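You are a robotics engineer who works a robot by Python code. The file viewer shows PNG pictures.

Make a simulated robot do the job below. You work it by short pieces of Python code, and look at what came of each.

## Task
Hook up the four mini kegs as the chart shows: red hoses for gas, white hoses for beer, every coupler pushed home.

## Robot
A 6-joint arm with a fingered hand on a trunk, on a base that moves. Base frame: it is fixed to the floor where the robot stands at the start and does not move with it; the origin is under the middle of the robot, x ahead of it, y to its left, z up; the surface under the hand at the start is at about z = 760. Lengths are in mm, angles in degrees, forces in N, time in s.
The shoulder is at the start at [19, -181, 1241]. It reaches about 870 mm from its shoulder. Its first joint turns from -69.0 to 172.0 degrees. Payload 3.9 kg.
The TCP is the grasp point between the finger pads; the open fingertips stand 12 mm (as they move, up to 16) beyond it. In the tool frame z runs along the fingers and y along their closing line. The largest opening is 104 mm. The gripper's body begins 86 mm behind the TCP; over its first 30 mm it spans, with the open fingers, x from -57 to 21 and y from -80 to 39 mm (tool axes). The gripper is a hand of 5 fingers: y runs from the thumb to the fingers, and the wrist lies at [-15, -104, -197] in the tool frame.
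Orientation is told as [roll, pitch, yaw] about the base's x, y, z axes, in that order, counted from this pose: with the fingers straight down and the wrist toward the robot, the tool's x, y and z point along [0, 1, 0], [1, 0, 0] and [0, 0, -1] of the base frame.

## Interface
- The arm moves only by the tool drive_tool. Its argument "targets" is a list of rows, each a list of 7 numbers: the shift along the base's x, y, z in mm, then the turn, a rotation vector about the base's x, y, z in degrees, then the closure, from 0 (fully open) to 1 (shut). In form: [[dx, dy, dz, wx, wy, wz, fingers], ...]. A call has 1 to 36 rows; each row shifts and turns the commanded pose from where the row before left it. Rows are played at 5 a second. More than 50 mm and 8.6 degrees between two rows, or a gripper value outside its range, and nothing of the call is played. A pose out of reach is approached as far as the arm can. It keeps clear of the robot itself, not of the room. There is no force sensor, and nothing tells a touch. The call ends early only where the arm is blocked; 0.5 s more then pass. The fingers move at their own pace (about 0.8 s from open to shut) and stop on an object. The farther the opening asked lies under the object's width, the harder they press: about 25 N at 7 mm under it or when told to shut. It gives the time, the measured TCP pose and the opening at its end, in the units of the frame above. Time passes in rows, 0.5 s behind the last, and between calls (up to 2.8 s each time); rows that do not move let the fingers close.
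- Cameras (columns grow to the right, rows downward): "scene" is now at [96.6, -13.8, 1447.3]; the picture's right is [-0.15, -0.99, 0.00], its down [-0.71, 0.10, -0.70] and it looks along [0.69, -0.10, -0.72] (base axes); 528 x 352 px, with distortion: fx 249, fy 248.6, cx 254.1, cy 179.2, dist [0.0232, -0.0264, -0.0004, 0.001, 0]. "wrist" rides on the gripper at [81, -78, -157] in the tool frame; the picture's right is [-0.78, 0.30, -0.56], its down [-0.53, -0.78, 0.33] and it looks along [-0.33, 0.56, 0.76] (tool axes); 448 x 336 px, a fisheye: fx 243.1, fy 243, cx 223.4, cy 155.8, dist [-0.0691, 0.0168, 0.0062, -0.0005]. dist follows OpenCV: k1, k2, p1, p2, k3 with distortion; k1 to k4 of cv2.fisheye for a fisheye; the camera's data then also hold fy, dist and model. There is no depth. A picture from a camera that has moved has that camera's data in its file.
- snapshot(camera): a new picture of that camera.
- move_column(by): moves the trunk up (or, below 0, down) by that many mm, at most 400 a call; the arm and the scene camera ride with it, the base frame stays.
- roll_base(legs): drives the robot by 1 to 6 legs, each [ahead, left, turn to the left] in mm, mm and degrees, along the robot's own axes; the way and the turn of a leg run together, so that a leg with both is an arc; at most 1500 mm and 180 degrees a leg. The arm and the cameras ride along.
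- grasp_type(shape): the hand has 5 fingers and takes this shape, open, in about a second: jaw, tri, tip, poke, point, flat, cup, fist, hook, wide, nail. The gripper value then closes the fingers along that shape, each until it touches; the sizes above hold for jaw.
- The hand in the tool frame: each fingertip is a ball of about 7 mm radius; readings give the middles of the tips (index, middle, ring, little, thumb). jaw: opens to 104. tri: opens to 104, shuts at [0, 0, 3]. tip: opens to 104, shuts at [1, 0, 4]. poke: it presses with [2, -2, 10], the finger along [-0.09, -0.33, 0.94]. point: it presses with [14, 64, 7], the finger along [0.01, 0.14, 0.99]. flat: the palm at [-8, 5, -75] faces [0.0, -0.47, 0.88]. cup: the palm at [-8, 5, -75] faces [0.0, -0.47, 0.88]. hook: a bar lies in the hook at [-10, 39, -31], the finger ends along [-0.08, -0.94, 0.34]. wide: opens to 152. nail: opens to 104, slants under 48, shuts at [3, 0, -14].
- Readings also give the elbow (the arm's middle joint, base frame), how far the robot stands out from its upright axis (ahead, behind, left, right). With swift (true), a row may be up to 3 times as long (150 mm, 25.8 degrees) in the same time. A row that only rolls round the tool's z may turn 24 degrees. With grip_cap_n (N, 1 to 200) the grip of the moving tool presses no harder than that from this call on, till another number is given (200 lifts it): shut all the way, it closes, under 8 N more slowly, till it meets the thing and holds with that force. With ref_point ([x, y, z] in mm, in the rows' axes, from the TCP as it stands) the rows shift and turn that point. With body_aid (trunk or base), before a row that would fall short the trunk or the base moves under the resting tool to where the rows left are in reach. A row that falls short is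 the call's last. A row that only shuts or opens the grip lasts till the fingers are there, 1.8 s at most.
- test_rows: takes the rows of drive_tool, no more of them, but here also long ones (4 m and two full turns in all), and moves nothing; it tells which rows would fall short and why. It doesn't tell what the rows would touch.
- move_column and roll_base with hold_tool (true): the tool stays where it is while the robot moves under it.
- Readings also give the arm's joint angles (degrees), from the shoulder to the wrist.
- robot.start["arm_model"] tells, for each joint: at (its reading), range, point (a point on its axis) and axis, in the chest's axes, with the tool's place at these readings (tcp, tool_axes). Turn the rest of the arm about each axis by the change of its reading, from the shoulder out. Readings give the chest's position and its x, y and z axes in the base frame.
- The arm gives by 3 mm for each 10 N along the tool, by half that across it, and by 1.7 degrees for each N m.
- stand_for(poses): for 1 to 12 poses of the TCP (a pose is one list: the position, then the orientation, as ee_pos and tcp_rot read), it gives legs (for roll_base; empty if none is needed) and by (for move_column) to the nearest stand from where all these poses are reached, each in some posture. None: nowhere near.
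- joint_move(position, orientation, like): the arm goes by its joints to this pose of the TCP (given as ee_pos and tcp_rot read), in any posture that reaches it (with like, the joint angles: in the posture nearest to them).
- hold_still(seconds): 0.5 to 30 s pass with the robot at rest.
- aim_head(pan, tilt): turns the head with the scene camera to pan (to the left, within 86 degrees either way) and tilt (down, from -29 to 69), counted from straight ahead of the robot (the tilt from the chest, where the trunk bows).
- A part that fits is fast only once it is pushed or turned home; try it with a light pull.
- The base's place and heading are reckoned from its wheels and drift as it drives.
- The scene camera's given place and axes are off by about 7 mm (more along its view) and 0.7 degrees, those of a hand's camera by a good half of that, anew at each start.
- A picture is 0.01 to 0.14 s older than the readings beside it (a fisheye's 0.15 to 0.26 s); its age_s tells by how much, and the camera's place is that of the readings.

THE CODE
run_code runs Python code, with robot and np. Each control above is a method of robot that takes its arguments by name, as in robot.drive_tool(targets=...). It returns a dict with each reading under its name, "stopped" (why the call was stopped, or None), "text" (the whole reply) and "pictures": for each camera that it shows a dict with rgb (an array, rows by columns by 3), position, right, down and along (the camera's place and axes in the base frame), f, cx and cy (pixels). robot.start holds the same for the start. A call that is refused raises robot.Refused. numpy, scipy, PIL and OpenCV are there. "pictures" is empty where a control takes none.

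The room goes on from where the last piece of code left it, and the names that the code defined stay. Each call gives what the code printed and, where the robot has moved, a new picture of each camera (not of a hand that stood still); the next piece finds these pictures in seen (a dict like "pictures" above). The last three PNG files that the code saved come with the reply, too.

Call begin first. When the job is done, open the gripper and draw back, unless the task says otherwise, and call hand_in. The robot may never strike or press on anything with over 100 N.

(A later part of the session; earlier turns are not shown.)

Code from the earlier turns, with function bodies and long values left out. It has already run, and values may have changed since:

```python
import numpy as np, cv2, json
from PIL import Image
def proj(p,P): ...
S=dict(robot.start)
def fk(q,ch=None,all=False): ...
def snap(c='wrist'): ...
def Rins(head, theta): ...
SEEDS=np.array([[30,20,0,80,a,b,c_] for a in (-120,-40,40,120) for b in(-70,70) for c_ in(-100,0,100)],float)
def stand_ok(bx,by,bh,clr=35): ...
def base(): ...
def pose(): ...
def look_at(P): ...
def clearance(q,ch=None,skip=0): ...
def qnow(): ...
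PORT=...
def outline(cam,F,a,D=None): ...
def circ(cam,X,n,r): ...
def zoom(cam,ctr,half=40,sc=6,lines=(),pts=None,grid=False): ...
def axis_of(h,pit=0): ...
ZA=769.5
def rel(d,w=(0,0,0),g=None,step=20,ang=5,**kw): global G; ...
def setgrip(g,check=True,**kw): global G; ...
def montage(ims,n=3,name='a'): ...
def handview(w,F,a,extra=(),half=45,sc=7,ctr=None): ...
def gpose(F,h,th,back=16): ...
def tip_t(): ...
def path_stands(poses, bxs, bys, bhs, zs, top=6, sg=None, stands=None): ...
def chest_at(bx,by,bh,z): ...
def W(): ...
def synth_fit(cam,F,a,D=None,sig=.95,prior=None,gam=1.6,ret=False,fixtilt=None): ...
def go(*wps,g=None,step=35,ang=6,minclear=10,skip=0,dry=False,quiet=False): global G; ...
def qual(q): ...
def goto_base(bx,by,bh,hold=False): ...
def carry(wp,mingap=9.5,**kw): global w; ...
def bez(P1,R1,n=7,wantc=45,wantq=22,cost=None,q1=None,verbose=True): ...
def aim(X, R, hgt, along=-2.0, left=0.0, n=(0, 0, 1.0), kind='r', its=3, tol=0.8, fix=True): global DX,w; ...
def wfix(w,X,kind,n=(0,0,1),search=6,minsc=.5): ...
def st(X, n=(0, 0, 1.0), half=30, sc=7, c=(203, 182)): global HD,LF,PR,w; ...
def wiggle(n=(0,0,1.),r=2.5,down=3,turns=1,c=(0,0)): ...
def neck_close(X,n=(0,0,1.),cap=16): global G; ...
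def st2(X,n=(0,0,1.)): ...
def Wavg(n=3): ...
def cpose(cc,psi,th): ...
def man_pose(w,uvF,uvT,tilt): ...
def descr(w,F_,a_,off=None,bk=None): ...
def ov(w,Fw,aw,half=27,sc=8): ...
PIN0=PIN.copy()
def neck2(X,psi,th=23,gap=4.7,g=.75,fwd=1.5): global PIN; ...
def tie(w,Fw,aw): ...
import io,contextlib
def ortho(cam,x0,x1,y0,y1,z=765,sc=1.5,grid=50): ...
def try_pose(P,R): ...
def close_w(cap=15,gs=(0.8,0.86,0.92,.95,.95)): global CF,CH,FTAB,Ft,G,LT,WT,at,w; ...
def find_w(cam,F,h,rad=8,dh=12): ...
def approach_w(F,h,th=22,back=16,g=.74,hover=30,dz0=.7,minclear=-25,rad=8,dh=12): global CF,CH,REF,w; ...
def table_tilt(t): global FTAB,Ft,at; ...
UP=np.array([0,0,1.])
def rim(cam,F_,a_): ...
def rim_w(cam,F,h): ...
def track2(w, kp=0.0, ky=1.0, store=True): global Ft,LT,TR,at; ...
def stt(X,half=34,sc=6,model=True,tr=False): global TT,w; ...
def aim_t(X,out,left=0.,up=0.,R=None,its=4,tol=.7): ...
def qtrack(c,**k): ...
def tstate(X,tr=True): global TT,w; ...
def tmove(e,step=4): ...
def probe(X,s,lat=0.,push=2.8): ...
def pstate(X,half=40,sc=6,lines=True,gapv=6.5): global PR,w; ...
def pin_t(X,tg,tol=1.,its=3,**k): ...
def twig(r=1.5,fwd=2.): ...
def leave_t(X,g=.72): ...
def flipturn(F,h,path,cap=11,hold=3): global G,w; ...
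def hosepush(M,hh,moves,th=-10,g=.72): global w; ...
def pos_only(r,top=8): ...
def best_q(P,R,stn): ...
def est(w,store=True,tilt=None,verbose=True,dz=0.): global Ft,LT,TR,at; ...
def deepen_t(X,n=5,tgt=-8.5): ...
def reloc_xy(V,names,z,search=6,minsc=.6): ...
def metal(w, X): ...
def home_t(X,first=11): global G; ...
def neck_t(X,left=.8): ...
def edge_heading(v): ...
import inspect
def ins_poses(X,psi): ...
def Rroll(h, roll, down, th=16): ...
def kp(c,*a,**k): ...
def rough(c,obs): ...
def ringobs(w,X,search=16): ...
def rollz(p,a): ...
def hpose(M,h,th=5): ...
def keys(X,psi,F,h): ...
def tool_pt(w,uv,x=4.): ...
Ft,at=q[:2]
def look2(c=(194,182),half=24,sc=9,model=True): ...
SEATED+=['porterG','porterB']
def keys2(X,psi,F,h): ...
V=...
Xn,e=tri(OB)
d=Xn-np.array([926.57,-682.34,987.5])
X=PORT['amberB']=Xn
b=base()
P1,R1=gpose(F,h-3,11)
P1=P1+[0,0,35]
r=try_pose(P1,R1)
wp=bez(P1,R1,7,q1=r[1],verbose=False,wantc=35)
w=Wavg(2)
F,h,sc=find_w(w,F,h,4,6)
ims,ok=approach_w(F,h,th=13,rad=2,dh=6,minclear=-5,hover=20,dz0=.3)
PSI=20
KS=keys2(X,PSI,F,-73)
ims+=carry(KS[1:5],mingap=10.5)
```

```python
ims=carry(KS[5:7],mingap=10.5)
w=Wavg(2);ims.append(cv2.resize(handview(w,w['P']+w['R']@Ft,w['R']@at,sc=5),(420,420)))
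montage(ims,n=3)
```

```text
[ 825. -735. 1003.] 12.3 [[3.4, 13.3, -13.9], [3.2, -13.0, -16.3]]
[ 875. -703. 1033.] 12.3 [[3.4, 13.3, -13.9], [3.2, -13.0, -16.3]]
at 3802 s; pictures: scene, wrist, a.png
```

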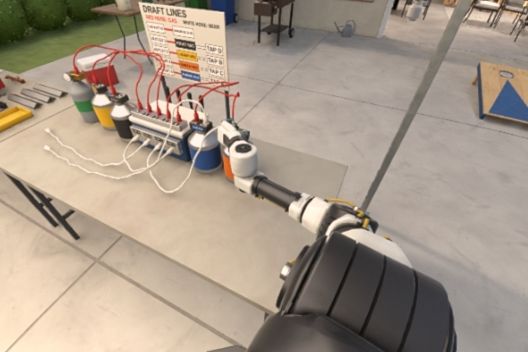

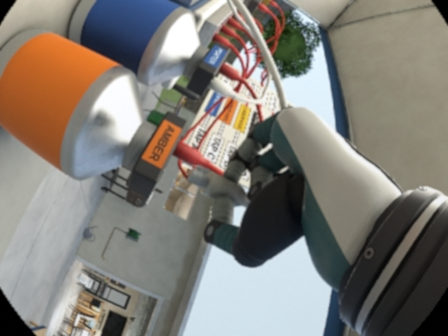

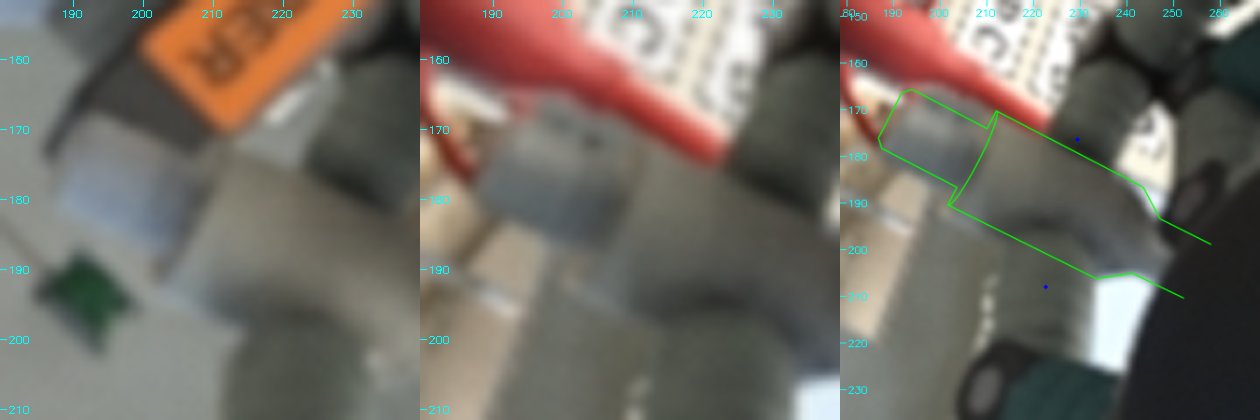

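```python
R=Rins(PSI,27);P=X+[0,0,24]-axis_of(PSI)*14+axis_of(PSI-90)*3-R@tip_t();print(try_pose(P,R)[0])
ims=carry([(P,R)],minclear=0);w=Wavg(4);wk=w
w2=wfix(w,X,'w');DX=w2['P']-w['P']
for t0 in (0,8):
    Fw,aw=man_pose(w,(206.3,182),(190,174),t0)
    for i in range(2):
        r=synth_fit(w,Fw,aw,ret=True);q=tie(w,r[0],r[1]);Fw=w['P']+w['R']@q[0];aw=r[1]
    print('t0',t0,'tilt %.1f cost %.1f'%(r[2],r[5]),end='');descr(w,*q)
print(FTAB,FTAB[0]+14.5*FTAB[1])
montage([zoom(w,(190,180),45,10,[circ(w,X-DX,UP,11.5)],None,True)],n=1);Image.fromarray(ov(w,Fw,aw)).save('b.png')
```

```text
26.584041462743816
[ 934. -680. 1036.] 12.3 [[3.4, 13.3, -13.9], [1.7, -13.8, -16.4]]
   wrist ring [162.9 165.2] 0.83 [ 1.1 -0.9  0.2]
t0 0 tilt -14.4 cost 474.1   Ft [15.2  2.9 -8.9] yaw 11.6 pitch 33.8 tip [27.   5.3 -0.8] off [ 1.   1.1 -1.7] back 14.4
t0 8 tilt 24.8 cost 1180.8   Ft [ 22.5  -2.3 -17.7] yaw -9.5 pitch -1.0 tip [ 36.8  -4.7 -18. ] off [ 0.2  1.6 -2.2] back 20.0
(array([ 18.52514029,   1.69442947, -10.86345451]), array([0.97343112, 0.03566612, 0.22618529])) [32.63989152  2.21158824 -7.58376787]
at 3805 s; pictures: scene, wrist, a.png, b.png
```

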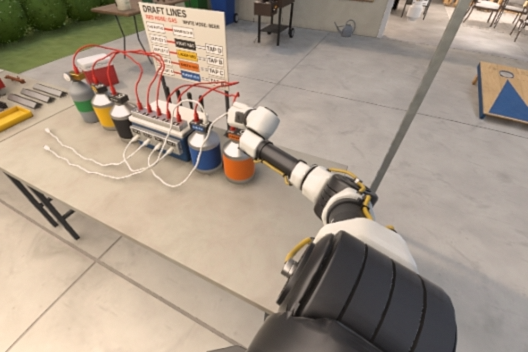

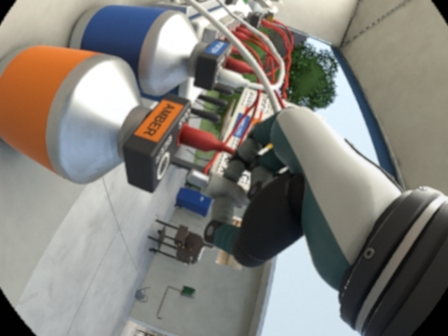

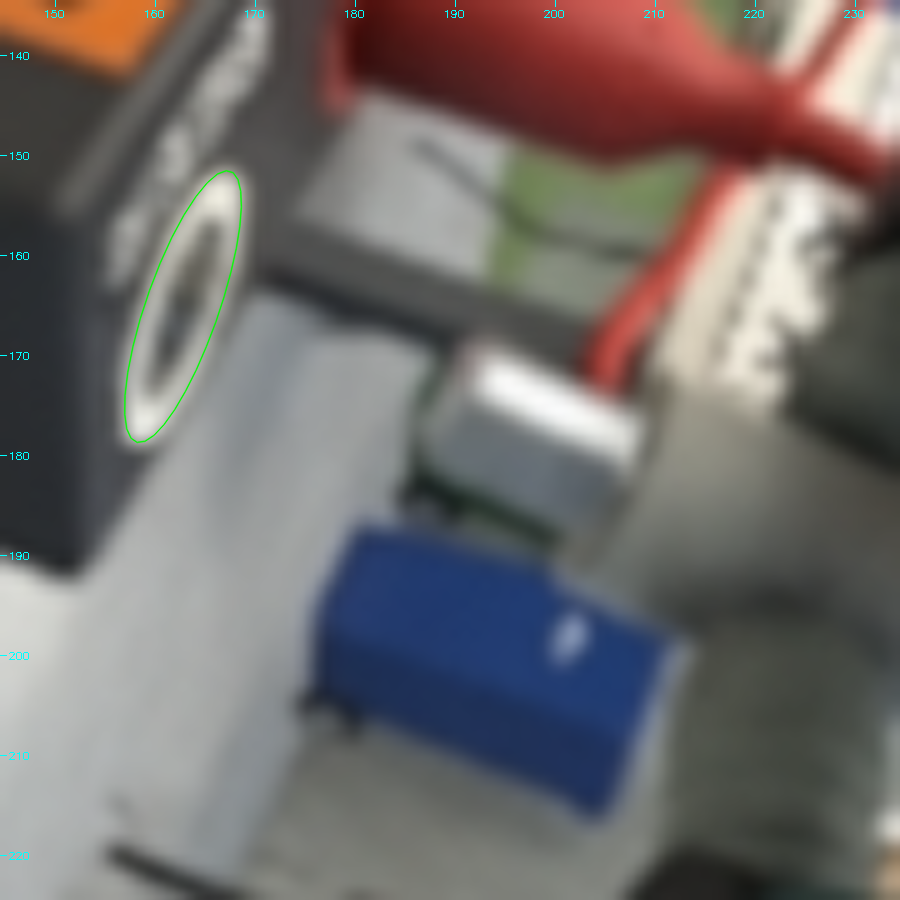

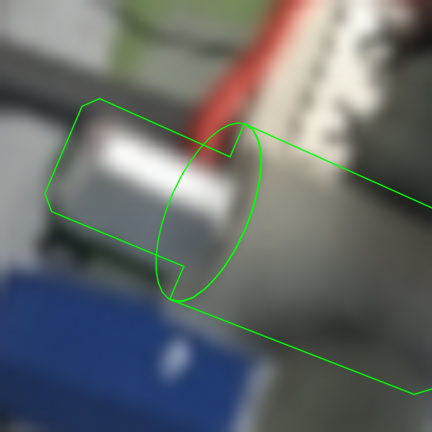

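```python
for t0 in (4,10,7):
    Fw,aw=man_pose(w,(206.4,182.3),(189.6,174.9),t0);q=tie(w,Fw,aw);descr(w,*q)
Ft,at=q[:2];PIN=Ft-at*q[3];LT=q[3]+14.5
im=ov(w,w['P']+w['R']@Ft,w['R']@at)
R=Rins(PSI,20);print(try_pose(X+[0,0,5]-R@tip_t(),R))
go((X-DX+[0,0,11]-axis_of(PSI)*3-R@tip_t(),R),step=6,ang=2.5,minclear=-20,quiet=True)
aim(X,R,4.5,along=-.5,left=-.2,fix=False,its=3,tol=.7)
montage([im,look2(),look2(model=False)],n=3)
```

```text
Ft [ 18.2   0.2 -10.8] yaw 0.4 pitch 18.0 tip [32.   0.3 -6.3] off [ 0.2  0.7 -0.7] back 16.3
   Ft [ 18.8  -0.6 -12.2] yaw -2.3 pitch 12.6 tip [33.  -1.2 -9.1] off [ 0.2  0.7 -0.7] back 16.5
   Ft [ 18.5  -0.2 -11.5] yaw -1.0 pitch 15.3 tip [32.5 -0.4 -7.7] off [ 0.2  0.7 -0.7] back 16.4
(np.float64(17.242823349890426), array([ 12.76966827,  49.97955392,   0.        ,  64.8479571 ,
         0.88113085, -17.24282335, -27.42638062]))
   tip err fwd 2.7 left -1.9 up -7.3
   tip err fwd 0.4 left 0.7 up -1.6
   tip err fwd -0.9 left -0.1 up -0.2
   tip err fwd -0.2 left 0.7 up 0.7
pinch fwd,left,up [ 2.2 -0.3 34.6] | model tip [-0.3 -0.8  3.9] gap 12.3 idx [3.4, 13.3, -13.9] th [1.7, -13.8, -16.4]
pinch fwd,left,up [ 2.2 -0.3 34.5] | model tip [-0.3 -0.8  3.8] gap 12.3 idx [3.4, 13.3, -13.9] th [1.7, -13.8, -16.4]
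at 3812 s; pictures: scene, wrist, a.png
```

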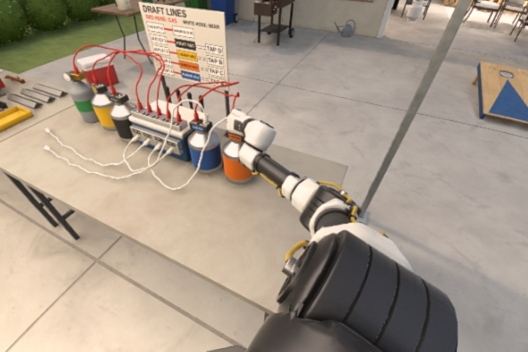

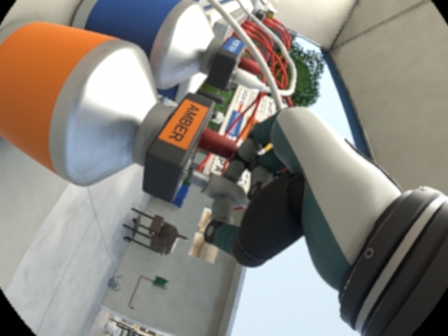

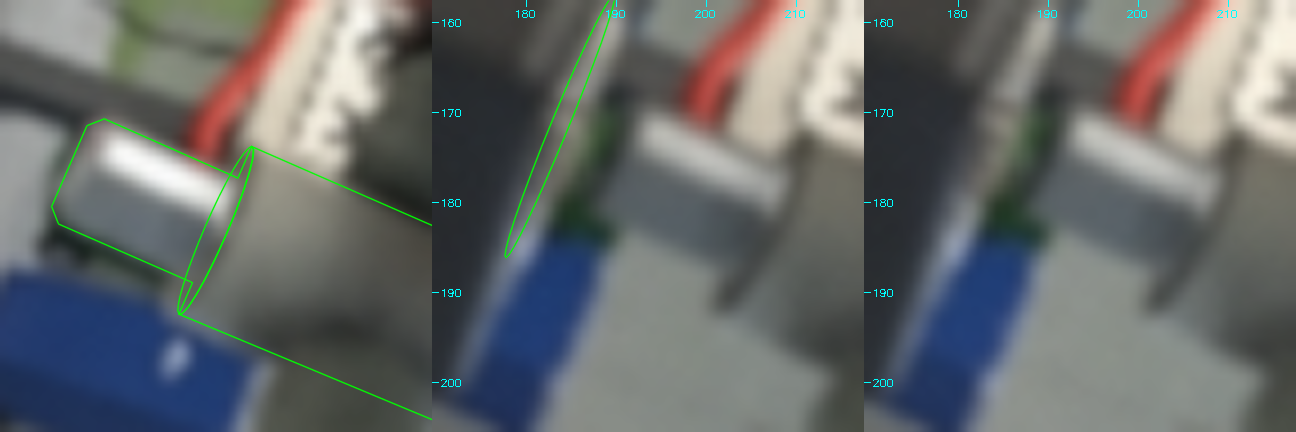

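```python
ims=[]
for dz,dl in ((5,.5),(2.5,0)):
    rel(np.array([0,0,-dz])+LF*dl,step=3);ims.append(look2(model=False,c=(198,178)))
montage(ims,n=2)
```

```text
pinch fwd,left,up [ 1.7  1.  29.4] | model tip [-0.8  0.5 -1.4] gap 12.3 idx [3.4, 13.3, -13.9] th [1.7, -13.8, -16.4]
pinch fwd,left,up [ 0.5  0.3 26.7] | model tip [-2.  -0.2 -4.1] gap 12.2 idx [3.4, 13.3, -13.9] th [1.7, -13.8, -16.4]
at 3815 s; pictures: scene, wrist, a.png
```

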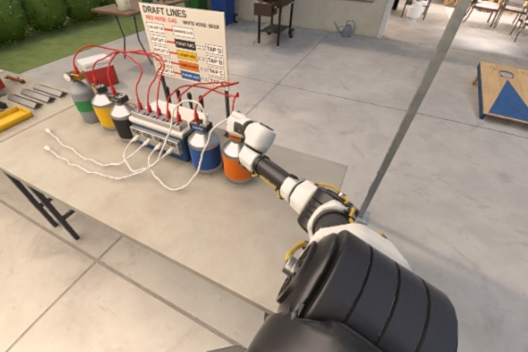

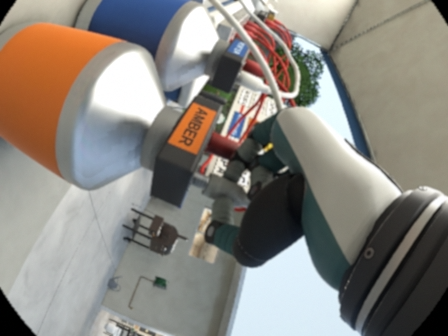

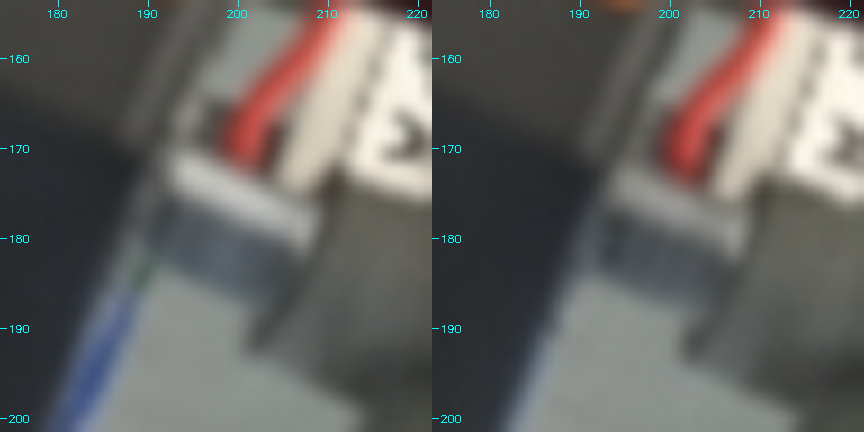

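```python
ims=[]
for i in range(3):
    rel(-HD*PR[0]*.5-LF*PR[1]*.5+[0,0,-2.5],step=2);ims.append(look2(model=False,c=(200,180)))
    if PR[2]-LT<-8.4: break
montage(ims,n=3)
```

```text
pinch fwd,left,up [ 2.6  0.3 26.8] | model tip [ 0.2 -0.1 -4. ] gap 12.1 idx [3.4, 13.3, -13.9] th [1.7, -13.8, -16.4]
pinch fwd,left,up [ 0.7  0.8 23. ] | model tip [-1.8  0.4 -7.8] gap 12.0 idx [3.4, 13.3, -13.9] th [1.7, -13.8, -16.4]
pinch fwd,left,up [ 0.3 -0.1 23.4] | model tip [-2.1 -0.5 -7.3] gap 12.0 idx [3.4, 13.3, -13.9] th [1.7, -13.8, -16.4]
at 3820 s; pictures: scene, wrist, a.png
```

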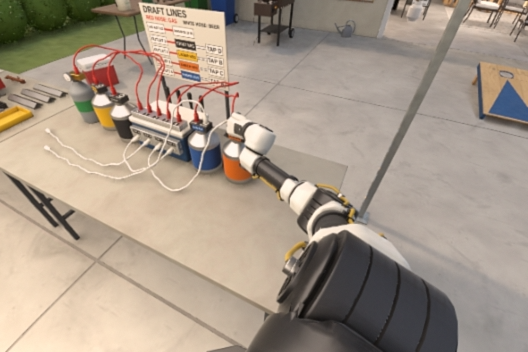

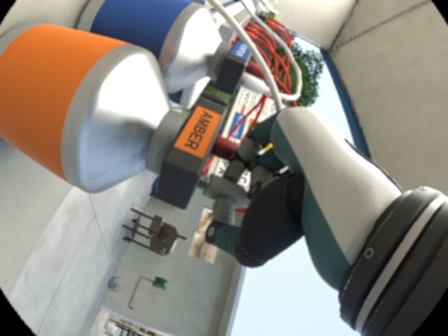

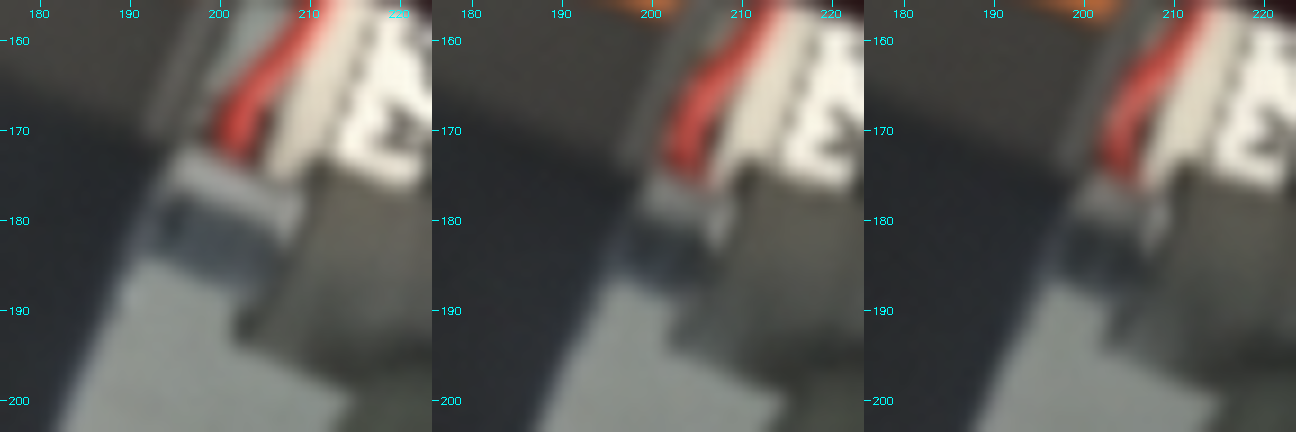

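```python
wiggle(r=1.3,down=1.);ims=[look2(model=False,c=(200,180))]
rel([0,0,2],step=3)
ims+=neck2(X,28,th=24,gap=6.3,g=.79,fwd=.8)
w=W();w=dict(w);w['P']=w['P']+DX;w['position']=w['position']+DX
ims.append(zoom(w,(210,186),36,6,outline(w,X+UP*6,-UP),None,True))
montage(ims,n=3)
```

```text
pinch fwd,left,up [-0.  -0.1 22. ] | model tip [-2.5 -0.5 -8.8] gap 12.0 idx [3.4, 13.3, -13.9] th [1.7, -13.8, -16.4]
pinch fwd,left,up [ 1.6  0.  33. ] | model tip [-4.  -0.1  3.2] gap 22.6 idx [2.6, 18.3, -13.7] th [3.2, -18.9, -14.9]
pinch fwd,left,up [ 0.4 -0.  39.3] | model tip [-5.2 -0.2  9.6] gap 22.8 idx [3.3, 18.1, -14.1] th [3.2, -18.9, -14.9]
at 3831 s; pictures: scene, wrist, a.png
```

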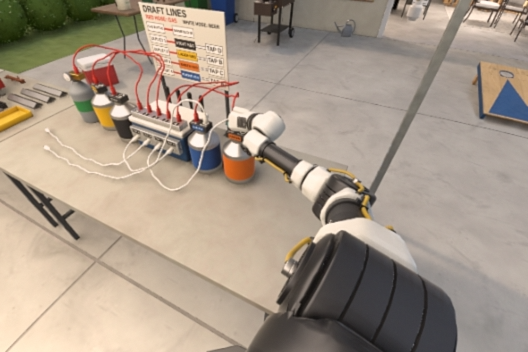

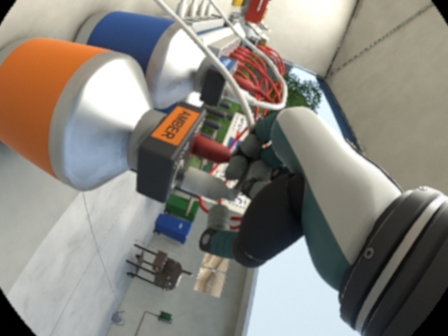

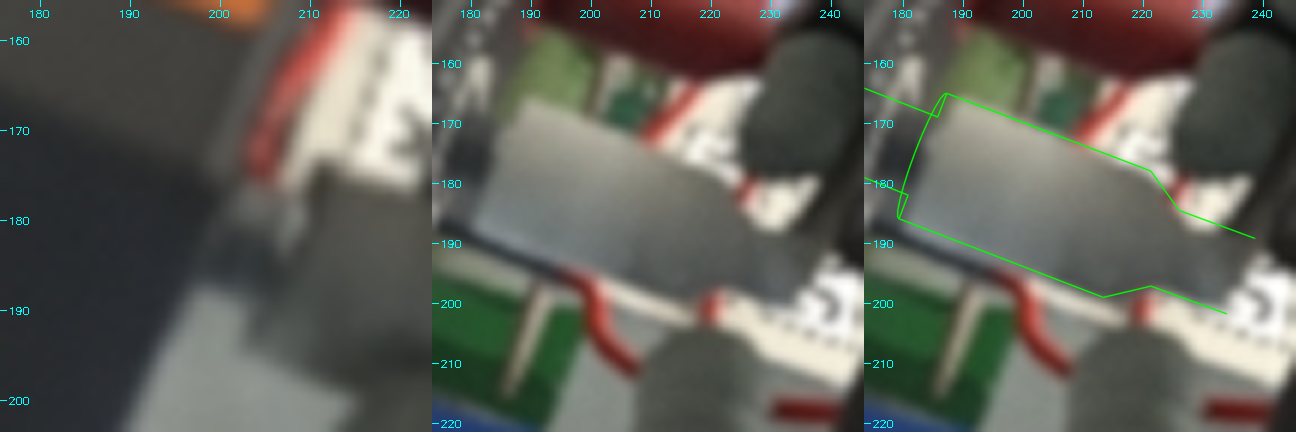

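```python
ims=[neck_close(X,cap=17)]
rel([0,0,-8],step=4);ims.append(st2(X))
wiggle(r=1.5,down=3,c=np.clip(-(PR[:2]-[.3,-.5])*.6,-2,2));ims.append(st2(X))
montage(ims,n=3)
```

```text
pinch fwd,left,up [-0.6 -0.2 39. ] | model tip [-6.2 -0.3  9.3] gap 9.8 idx [2.9, 12.3, -14.4] th [3.1, -12.8, -14.4]
pinch fwd,left,up [-0.7  0.1 37. ] | model tip [-6.1  0.1  7.2] gap 9.7 idx [2.9, 12.3, -14.4] th [0.5, -13.0, -15.0]
pinch fwd,left,up [-0.3  0.3 34.5] | model tip [-5.7  0.3  4.8] gap 10.0 idx [2.9, 12.3, -14.4] th [0.5, -13.0, -15.0]
at 3837 s; pictures: scene, wrist, a.png
```

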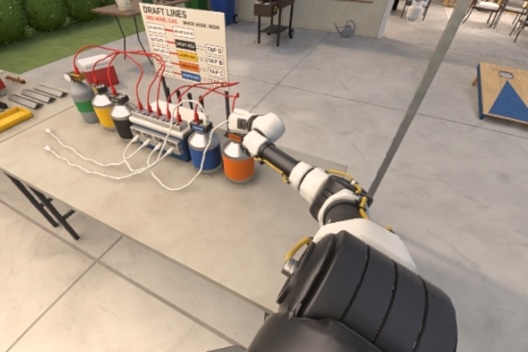

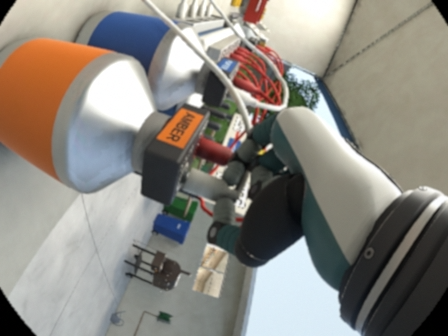

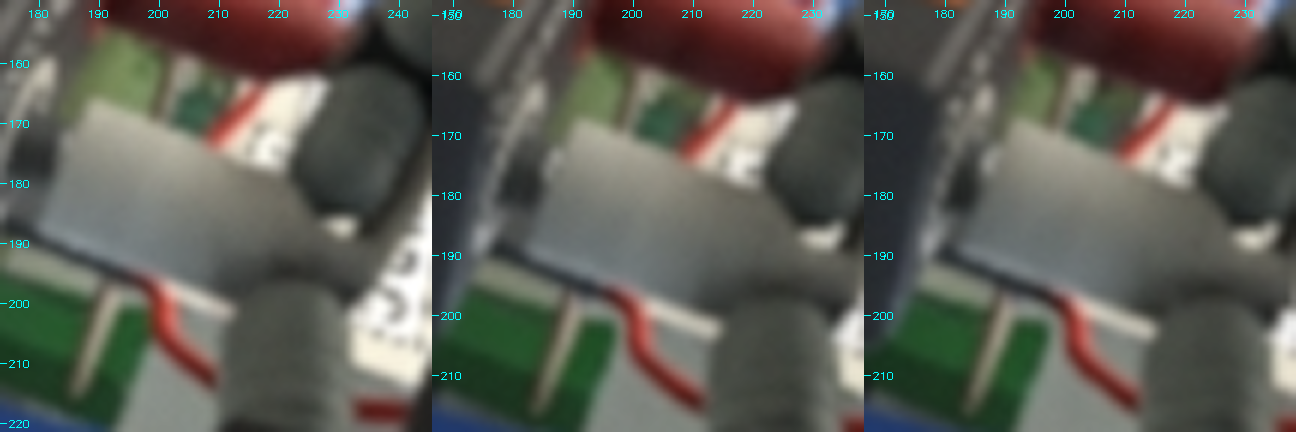

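```python
ims=[]
for i in range(2):
    wiggle(r=1.4,down=2,c=np.clip(-(PR[:2]-[.3,-.5])*.6,-2,2));ims.append(st2(X))
    if PR[2]<31: break
montage(ims,n=2)
```

```text
pinch fwd,left,up [-0.3 -0.3 33.8] | model tip [-5.6 -0.2  4. ] gap 10.0 idx [2.9, 12.3, -14.4] th [0.5, -13.0, -15.0]
pinch fwd,left,up [ 0.1 -0.  29.5] | model tip [-5.3  0.  -0.2] gap 10.1 idx [2.9, 12.3, -14.4] th [0.5, -13.0, -15.0]
at 3843 s; pictures: scene, wrist, a.png
```

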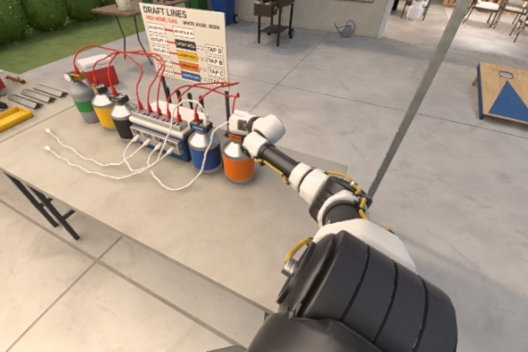

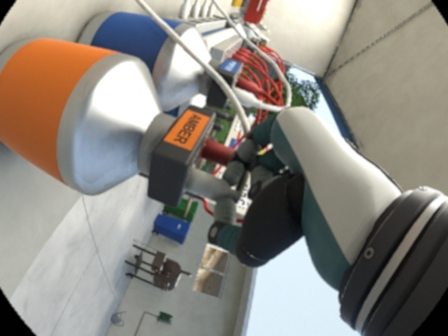

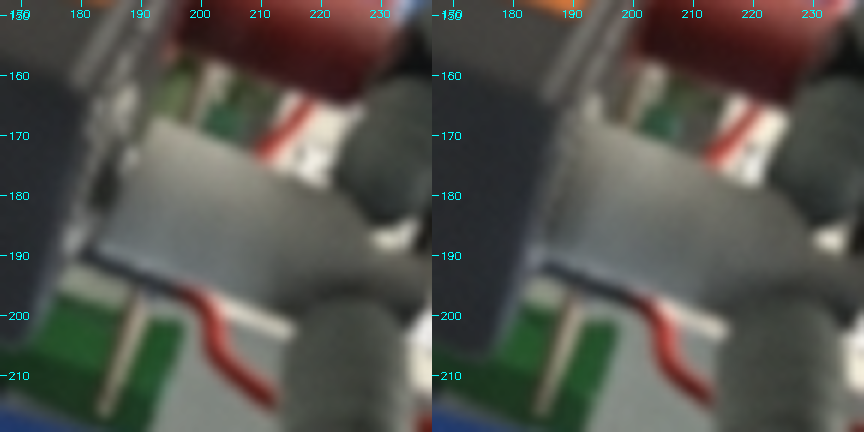

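```python
rel([0,0,7],step=4);setgrip(.79);R=pose()[1]
rel(-R[:,2]*25+[0,0,2],step=8);w=Wavg(2);w=dict(w);w['P']=w['P']+DX;w['position']=w['position']+DX
ims=[zoom(w,proj(w,X+UP*15)[0],36,6),zoom(w,proj(w,X+UP*15)[0],36,6,outline(w,X,-UP))]
montage(ims,n=2)
```

```text
at 3847 s; pictures: scene, wrist, a.png
```

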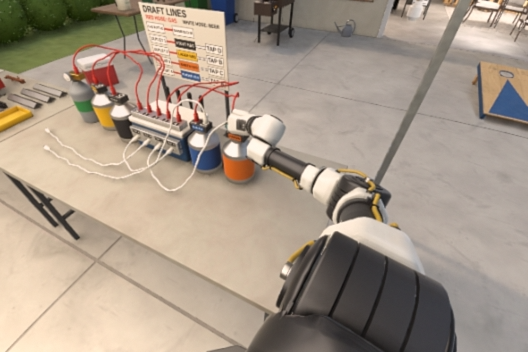

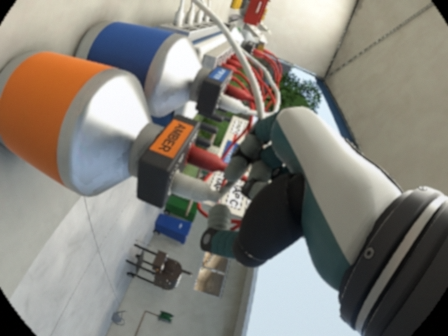

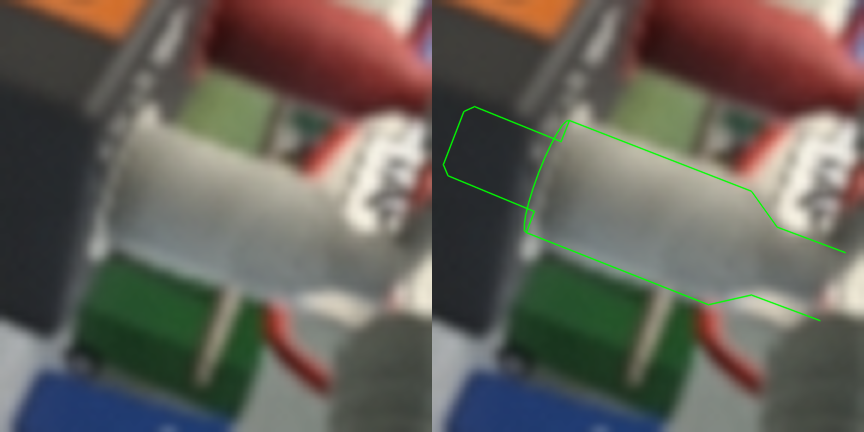

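```python
SEATED+=['amberG','amberB']
rel(-axis_of(45)*20+[0,0,-2],step=7);w=W();ims=[cv2.resize(zoom(w,(225,165),70,3),(420,420))]
rel(-axis_of(70)*35,step=10);w=W();ims.append(cv2.resize(zoom(w,(205,165),70,3),(420,420)));print(qnow().round())
montage(ims,n=2)
```

```text
Traceback (most recent call last):
  File "code656", line 3, in <module>
    rel(-axis_of(70)*35,step=10);w=W();ims.append(cv2.resize(zoom(w,(205,165),70,3),(420,420)));print(qnow().round())
    ~~~^^^^^^^^^^^^^^^^^^^^^^^^^
  File "code28", line 18, in rel
    return play([list(d/n)+list(w/n)+[G]]*n,**kw)
  File "code103", line 11, in play
    assert not bad,bad
           ^^^^^^^
AssertionError: ["out of reach, approached as far as the arm can: row 3 (row 3: the arm can't take that pose from this posture; short by 5.0 mm and 0.0 degrees)"]
at 3850 s; pictures: scene, wrist
```

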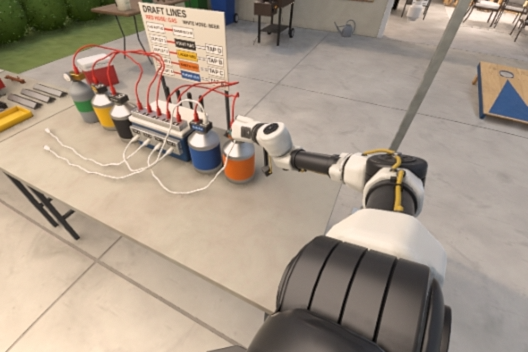

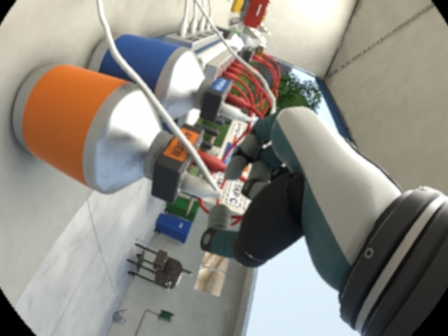

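```python
print(qnow().round(),pose()[0].round())
print({k:PORT[k].round(0) for k in ('lagerB','lagerG','stoutB','stoutG','tapB','tapD')})
def keysL(X,psi,F,h):
    m=lambda t,z:np.r_[F[:2]+(X[:2]+[-120,20]-F[:2])*t,z]
    return [gpose(F,h,16),kp(m(.12,815),h,-22,8),kp(m(.3,870),h+3,-52,20),kp(m(.55,935),h+8,-85,38),kp(m(.8,990),psi+82,-104,60),cpose(X+[-70,-8,48],psi,5),cpose(X+[-10,-3,45],psi,25),cpose(X+[0,0,28],psi,25)]
sts=[(bx,by,bh,z) for bx in (0,40,80,120,160) for by in range(-500,300,50) for bh in (36,44,52,60,68,76,84) for z in (1250,1290,1340) if stand_ok(bx,by,bh)]
print(len(sts))
for nm,F_ in (('lagerB',np.array([640,415,ZA])),('stoutB',np.array([550,255,ZA]))):
  for psi in (20,35):
    print(nm,psi)
    with contextlib.redirect_stdout(io.StringIO()) as f: r=path_stands(keysL(PORT[nm],psi,F_,98),0,0,0,0,sg=-1,stands=sts)
    if not r: print(f.getvalue())
    print(*[x for x in r if x[3][5]<0][:3],sep='\n')
```

```text
[-17.  70.   0.  76. -31. -10.  34.] [ 899. -717. 1024.]
{'lagerB': array([847., 108., 987.]), 'lagerG': array([853., 149., 987.]), 'stoutB': array([843., -58., 988.]), 'stoutG': array([837., -16., 988.]), 'tapB': array([ 798., -245.,  843.]), 'tapD': array([ 815., -376.,  843.])}
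1554
lagerB 20
(5, (160, -100, 60, 1250), [46, -10, 0, 25, -45, -44, 88], [-6, 60, 0, 107, 24, -25, -37])
(-29, (80, 150, 44, 1290), [21, -5, 0, 63, -21, -45, 51], [-63, 120, 0, 60, -110, -48, 157])
lagerB 35
all fail at [ 849.  114. 1029.] 21 24


stoutB 20

stoutB 35
all fail at [ 844.  -52. 1029.] 21 24
at 3850 s; pictures: none, as the robot has not moved
```

```python
def stage_table(KS,sts,top=4):
    T=np.array([[best_q(P,R,s)[0] for P,R in KS] for s in sts])
    for k in range(len(KS)):
        i=np.argsort(-T[:,k])[:top];print(k,[(sts[j],int(T[j,k])) for j in i])
    return T
sts=[(bx,by,bh,z) for bx in (20,80,140) for by in range(-400,300,100) for bh in (30,45,60,75) for z in (1250,1340) if stand_ok(bx,by,bh)]
KL=keysL(PORT['lagerB'],25,np.array([640,415,ZA]),98)
T=stage_table(KL,sts)
for a,b in ((0,4),(0,5),(3,8),(4,8),(5,8)):
    m=T[:,a:b].min(1);i=np.argsort(-m)[:3];print('stages',a,b-1,[(sts[j],T[j].astype(int).tolist()) for j in i])
```

```text
0 [((80, 100, 75, 1250), 53), ((20, 200, 60, 1250), 51), ((20, 100, 75, 1250), 50), ((80, 200, 60, 1250), 45)]
1 [((20, 100, 75, 1250), 52), ((80, 100, 75, 1250), 50), ((20, 200, 60, 1250), 47), ((80, 200, 75, 1340), 46)]
2 [((80, 100, 75, 1250), 50), ((80, 0, 75, 1250), 48), ((80, 100, 75, 1340), 48), ((140, 100, 75, 1250), 48)]
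3 [((140, 0, 75, 1340), 47), ((80, 0, 75, 1340), 44), ((140, 0, 75, 1250), 41), ((140, 100, 60, 1250), 40)]
4 [((80, 0, 30, 1250), 38), ((140, 0, 30, 1250), 37), ((80, 100, 30, 1250), 35), ((20, 0, 30, 1250), 34)]
5 [((80, 0, 30, 1250), 43), ((20, 0, 30, 1250), 41), ((140, 0, 30, 1250), 37), ((140, 0, 30, 1340), 37)]
6 [((80, -100, 45, 1250), 53), ((140, -100, 45, 1250), 50), ((140, 100, 30, 1340), 49), ((80, 100, 30, 1250), 48)]
7 [((140, -100, 45, 1250), 52), ((80, -100, 45, 1250), 51), ((140, 100, 30, 1340), 50), ((80, 100, 30, 1250), 49)]
stages 0 3 [((80, 100, 75, 1340), [43, 45, 48, 39, 12, -99, -99, -99]), ((140, 100, 75, 1340), [41, 36, 45, 35, 6, -99, -99, -99]), ((80, 0, 75, 1250), [44, 41, 48, 35, -99, -99, -99, -99])]
stages 0 4 [((80, 100, 60, 1340), [31, 32, 35, 28, 24, -99, -99, -2]), ((140, 0, 75, 1340), [32, 34, 39, 47, 23, -99, -99, -99]), ((80, 0, 75, 1340), [19, 29, 38, 44, 22, -99, -99, -99])]
stages 3 7 [((20, 100, 30, 1250), [-99, 12, 11, 22, 31, 36, 33, 23]), ((80, 0, 30, 1250), [-99, -13, 11, 18, 38, 43, 47, 46]), ((80, 100, 30, 1250), [7, 4, 2, 17, 35, 34, 48, 49])]
stages 4 7 [((80, 0, 30, 1250), [-99, -13, 11, 18, 38, 43, 47, 46]), ((140, 0, 30, 1250), [-99, -99, -12, -6, 37, 37, 47, 46]), ((80, 100, 30, 1250), [7, 4, 2, 17, 35, 34, 48, 49])]
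stages 5 7 [((80, 0, 30, 1250), [-99, -13, 11, 18, 38, 43, 47, 46]), ((140, 0, 30, 1250), [-99, -99, -12, -6, 37, 37, 47, 46]), ((140, 0, 30, 1340), [-99, -99, 4, -99, 23, 37, 44, 44])]
at 3850 s; pictures: none, as the robot has not moved
```

```python
for nm,F_,y0 in (('lagerB',np.array([640,415,ZA]),0),('stoutB',np.array([550,255,ZA]),-170)):
    KL=keysL(PORT[nm],22 if nm=='lagerB' else 26,F_,98)
    sts=[(bx,y0+by,bh,z) for bx in (20,60,100,140) for by in range(0,250,50) for bh in (25,30,35,40,45) for z in (1220,1280) if stand_ok(bx,y0+by,bh)]
    T=np.array([[best_q(P,R,s)[0] for P,R in KL] for s in sts]);m=T.min(1);i=np.argsort(-m)[:5]
    print(nm)
    for j in i: print(sts[j],T[j].astype(int).tolist())
    print([np.round(best_q(P,R,sts[i[0]])[1]).astype(int).tolist() for P,R in KL])
```

```text
lagerB
(20, 100, 35, 1220) [15, 13, 13, 12, 30, 31, 43, 43]
(20, 150, 35, 1220) [18, 16, 11, 11, 21, 23, 37, 39]
(20, 100, 30, 1220) [10, 9, 10, 17, 36, 40, 43, 36]
(20, 50, 40, 1220) [9, 15, 18, 11, 24, 25, 41, 43]
(60, 100, 35, 1220) [12, 9, 8, 8, 23, 21, 39, 41]
[[43, -12, 0, 42, -24, -45, 48], [32, -14, 0, 55, -51, -36, 54], [21, -3, 0, 66, -99, -13, 88], [16, 22, 0, 90, 132, -13, -144], [17, 41, 0, 91, 128, -30, -142], [20, 51, 0, 93, 96, -31, -128], [46, 40, 0, 70, 77, -61, -117], [48, 38, 0, 64, 77, -61, -121]]
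stoutB
(20, -170, 40, 1220) [7, 6, 14, 6, 28, 34, 47, 43]
(20, -120, 40, 1220) [8, 7, 5, 4, 26, 28, 41, 42]
(20, -70, 30, 1280) [6, 3, 7, 16, 26, 29, 28, 14]
(20, -70, 35, 1280) [9, 2, 10, 5, 22, 28, 37, 27]
(20, -170, 45, 1220) [11, 10, 16, 1, 21, 23, 39, 40]
[[45, -20, 0, 33, -42, -44, 68], [35, -21, 0, 45, -72, -40, 75], [23, -12, 0, 61, -110, -23, 91], [16, 6, 0, 94, 93, -7, -121], [19, 31, 0, 94, 109, -28, -131], [24, 42, 0, 94, 81, -34, -121], [48, 35, 0, 69, 70, -60, -114], [50, 34, 0, 63, 71, -59, -119]]
at 3850 s; pictures: none, as the robot has not moved
```

```python
KL=keysL(PORT['lagerB'],22,np.array([640,415,ZA]),98)
def show_q(pairs):
    for (P,R),s in pairs:
        ql,q=best_q(P,R,s)
        if q is None: print(s,'none');continue
        c=clearance(q,chest_at(*s));print(np.round(P),s,int(ql),q.round().astype(int).tolist(),c)
s1=(100,60,62,1320)
show_q([(k,s1) for k in KL[:5]]+[(KL[4],s) for s in ((100,40,52,1320),(100,20,42,1300),(100,0,34,1280))]+[(k,(100,0,34,1280)) for k in KL[5:]])
```

```text
[642. 401. 754.] (100, 60, 62, 1320) 31 [20, 4, 0, 55, -26, -43, 73] (-1, 'table', 2)
[657. 381. 801.] (100, 60, 62, 1320) 27 [13, 2, 0, 61, -59, -42, 88] (36, 'table', 5)
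[678. 329. 861.] (100, 60, 62, 1320) 37 [1, 11, 0, 68, -100, -38, 109] (76, 'table', 5)
[702. 261. 934.] (100, 60, 62, 1320) 34 [-13, 34, 0, 75, -135, -42, 136] (69, 'gas', 2)
[723. 193. 991.] (100, 60, 62, 1320) 22 [-32, 63, 0, 83, -129, -48, 132] (86, 'lager', 5)
(100, 40, 52, 1320) none
[723. 193. 991.] (100, 20, 42, 1300) 15 [4, 33, 0, 94, 137, -22, -162] (86, 'lager', 5)
[723. 193. 991.] (100, 0, 34, 1280) 30 [13, 16, 0, 95, 100, -30, -138] (86, 'lager', 5)
[ 791.  106. 1037.] (100, 0, 34, 1280) 34 [15, 25, 0, 103, 62, -35, -119] (55, 'lager', 2)
[ 851.  111. 1029.] (100, 0, 34, 1280) 51 [33, 24, 0, 85, 58, -56, -107] (20, 'c_lagerG', 0)
[ 861.  114. 1012.] (100, 0, 34, 1280) 51 [35, 23, 0, 80, 59, -54, -111] (10, 'c_lagerG', 3)
at 3850 s; pictures: none, as the robot has not moved
```

```python
SEEDS0=SEEDS.copy()
SEEDS=np.vstack([SEEDS0,[20,4,0,55,140,43,-100],[10,20,0,70,110,50,-80],[30,30,0,70,-90,50,50]])
sts=[(bx,by,bh,z) for bx in (20,80,140) for by in range(-100,350,50) for bh in (28,36,44,52,60,68) for z in (1220,1280,1340) if stand_ok(bx,by,bh)]
for F_ in (np.array([640,415,ZA]),np.array([640,250,ZA])):
    KL=keysL(PORT['lagerB'],22,F_,98)
    for a,b in ((0,8),(0,5)):
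        print(F_,a,b)
        with contextlib.redirect_stdout(io.StringIO()) as f: r=path_stands(KL[a:b],0,0,0,0,sg=1,stands=sts)
        if not r: print(f.getvalue())
        print(*r[:3],sep='\n')
```

```text
[640.  415.  769.5] 0 8
(5, (140, -50, 52, 1220), [40, -15, 0, 44, -40, -51, 71], [10, 62, 0, 86, -90, 28, 76])
(-15, (140, 50, 44, 1340), [32, -4, 0, 40, 156, 36, -123], [7, 45, 0, 70, -71, 33, 34])
(-24, (140, 0, 52, 1280), [32, -11, 0, 44, -40, -44, 74], [-50, 115, 0, 82, -96, -32, 133])
[640.  415.  769.5] 0 5
(25, (140, -50, 68, 1280), [30, 0, 0, 48, -32, -49, 81], [-28, 60, 0, 94, -113, -39, 110])
(25, (80, 100, 60, 1340), [19, 6, 0, 52, -23, -38, 71], [-29, 61, 0, 75, -139, -51, 141])
(23, (80, 50, 68, 1340), [21, 10, 0, 47, -24, -38, 80], [-35, 62, 0, 76, -126, -54, 132])
[640.  250.  769.5] 0 8
(1, (80, 200, 28, 1220), [10, 2, 0, 97, 2, -64, 26], [40, 43, 0, 52, -83, 64, 34])
(1, (20, 150, 28, 1220), [23, 0, 0, 79, 0, -60, 25], [62, 33, 0, 22, -93, 64, 20])
(-2, (140, -100, 52, 1340), [23, 4, 0, 56, 164, 43, -123], [17, 37, 0, 67, -93, 29, 50])
[640.  250.  769.5] 0 5
(29, (80, -50, 68, 1340), [8, 14, 0, 64, -17, -42, 77], [-22, 55, 0, 75, -137, -42, 134])
(27, (80, -50, 60, 1280), [13, 8, 0, 74, -16, -52, 64], [-13, 57, 0, 86, -142, -30, 138])
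(27, (140, 0, 68, 1340), [-6, 12, 0, 80, -21, -46, 80], [-38, 58, 0, 86, -122, -51, 121])
at 3850 s; pictures: none, as the robot has not moved
```

```python
SEEDS=SEEDS0
sts=[(bx,by,bh,z) for bx in (0,50,100,150) for by in range(-250,250,50) for bh in (36,44,52,60,68) for z in (1080,1120,1160,1200) if stand_ok(bx,by,bh)]
for F_,psi in ((np.array([640,415,ZA]),10),(np.array([640,250,ZA]),10),(np.array([640,250,ZA]),22)):
    KL=keysL(PORT['lagerB'],psi,F_,98);print(F_,psi)
    with contextlib.redirect_stdout(io.StringIO()) as f: r=path_stands(KL,0,0,0,0,sg=-1,stands=sts)
    if not r: print(f.getvalue())
    print(*[x for x in r if x[3][5]<0][:3],sep='\n')
```

```text
[640.  415.  769.5] 10
(14, (0, 0, 44, 1080), [58, -10, 0, 55, -22, -67, 49], [58, 41, 0, 83, 49, -63, -84])
(12, (0, 100, 36, 1120), [47, -12, 0, 65, -19, -65, 40], [54, 40, 0, 78, 59, -61, -95])
(11, (0, 100, 36, 1080), [49, -13, 0, 72, -19, -73, 37], [60, 41, 0, 80, 58, -66, -92])
[640.  250.  769.5] 10
(22, (150, -200, 68, 1160), [27, -1, 0, 84, -26, -75, 65], [13, 58, 0, 109, 18, -51, -29])
(22, (100, -250, 68, 1080), [44, 3, 0, 79, -21, -82, 61], [45, 47, 0, 97, 25, -64, -53])
(20, (100, -200, 68, 1160), [31, 6, 0, 78, -20, -72, 65], [20, 57, 0, 100, 24, -47, -39])
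[640.  250.  769.5] 22
(19, (150, -250, 68, 1080), [41, -4, 0, 85, -28, -84, 61], [34, 58, 0, 108, 40, -57, -50])
(18, (100, -250, 68, 1080), [44, 3, 0, 79, -21, -82, 61], [41, 56, 0, 97, 45, -56, -61])
(15, (0, 50, 36, 1080), [38, -1, 0, 94, -7, -83, 32], [68, 36, 0, 69, 65, -72, -106])
at 3850 s; pictures: none, as the robot has not moved
```

```python
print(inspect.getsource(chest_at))
b=base();goto_base(b[0]-90,b[1]-50,b[2]);print(pose()[0].round())
P1,R1=gpose(np.array([560,-960,ZA]),125,16);P1=P1+[0,0,110];r=try_pose(P1,R1);print(r)
wp=bez(P1,R1,8,q1=r[1])
```

```text
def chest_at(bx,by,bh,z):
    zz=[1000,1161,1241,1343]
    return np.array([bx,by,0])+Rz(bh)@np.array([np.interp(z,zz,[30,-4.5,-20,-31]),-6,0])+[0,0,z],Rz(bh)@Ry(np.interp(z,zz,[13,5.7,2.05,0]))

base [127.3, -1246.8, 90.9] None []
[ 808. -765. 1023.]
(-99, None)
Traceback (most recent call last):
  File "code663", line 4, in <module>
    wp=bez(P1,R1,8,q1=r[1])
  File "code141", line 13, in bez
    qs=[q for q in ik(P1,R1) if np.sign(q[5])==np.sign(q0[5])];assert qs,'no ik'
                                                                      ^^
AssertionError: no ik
at 3853 s; pictures: scene, wrist
```

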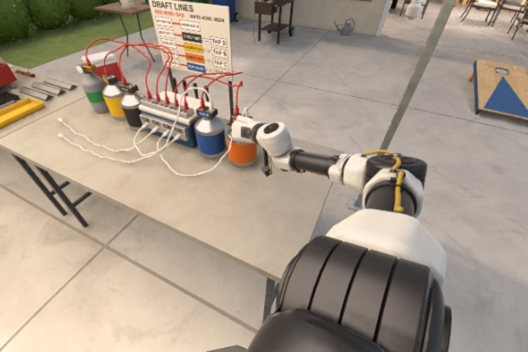

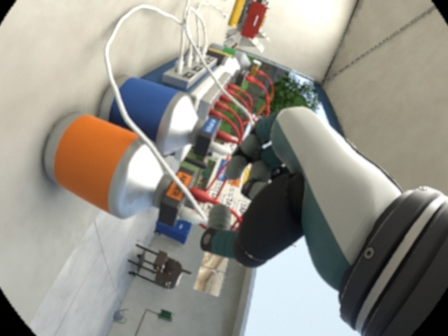

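```python
for q1 in ([0,10,0,100,-15,-80,55],[5,15,0,105,-15,-80,55],[0,20,0,110,-10,-85,60]):
    q1=np.array(q1,float);P1,R1=fk(q1);print(P1.round(),R1[:,0].round(2),R1[:,2].round(2),qual(q1),clearance(q1),np.linalg.norm(P1[:2]-np.array(base()[:2])).round())
q1=np.array([5,15,0,105,-15,-80,55.]);P1,R1=fk(q1);wp=bez(P1,R1,6,q1=q1)
```

```text
[ 468. -833.  814.] [-0.62  0.78  0.02] [-0.09 -0.04 -1.  ] [36.0104262] (58, 'table', 0) 536.0
[ 501. -782.  899.] [-0.64  0.76  0.1 ] [-0.01  0.13 -0.99] [40.] (143, 'table', 2) 596.0
[ 514. -820.  894.] [-0.59  0.8   0.09] [-0.04  0.08 -1.  ] [35.] (139, 'table', 2) 576.0
bez clear 126.0 qual 10.0
   [ 767. -783. 1008.] x [-0.53  0.13 -0.84] z [ 0.84  0.23 -0.49] [-13, 58, 0, 89, -26, -37, 33] 145.0 [27.]
   [ 717. -797.  984.] x [-0.65  0.35 -0.67] z [ 0.75  0.13 -0.65] [-9, 47, 0, 97, -24, -53, 36] 186.0 [37.]
   [ 665. -798.  960.] x [-0.73  0.49 -0.47] z [ 0.59  0.11 -0.8 ] [-5, 38, 0, 101, -21, -61, 40] 191.0 [45.]
   [ 613. -790.  938.] x [-0.77  0.59 -0.26] z [ 0.41  0.14 -0.9 ] [-2, 30, 0, 103, -19, -66, 44] 173.0 [46.]
   [ 560. -782.  917.] x [-0.74  0.67 -0.05] z [ 0.21  0.16 -0.97] [2, 23, 0, 104, -17, -71, 49] 158.0 [45.]
   [ 501. -782.  899.] x [-0.64  0.76  0.1 ] z [-0.01  0.13 -0.99] [5, 15, 0, 105, -15, -80, 55] 143.0 [40.]
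at 3853 s; pictures: none, as the robot has not moved
```

```python
go(*wp,minclear=15,step=45,ang=8,quiet=True)
goto_base(60,-80,91);print(pose()[0].round())
goto_base(60,-80,58);look_at([700,60,800]);c=snap('scene')
montage([ortho(c,400,900,-500,520,767,1.6)],n=1)
Image.fromarray(zoom(c,(proj(c,PORT['lagerB'])[0]+proj(c,PORT['stoutB'])[0])/2,50,7,[circ(c,PORT[k],UP,11.5) for k in ('lagerB','stoutB')])).save('b.png')
```

```text
base [56.6, -105.0, 91.6] None []
[427. 362. 900.]
base [59.6, -78.4, 57.8] None []
at 3872 s; pictures: scene, wrist, a.png, b.png
```

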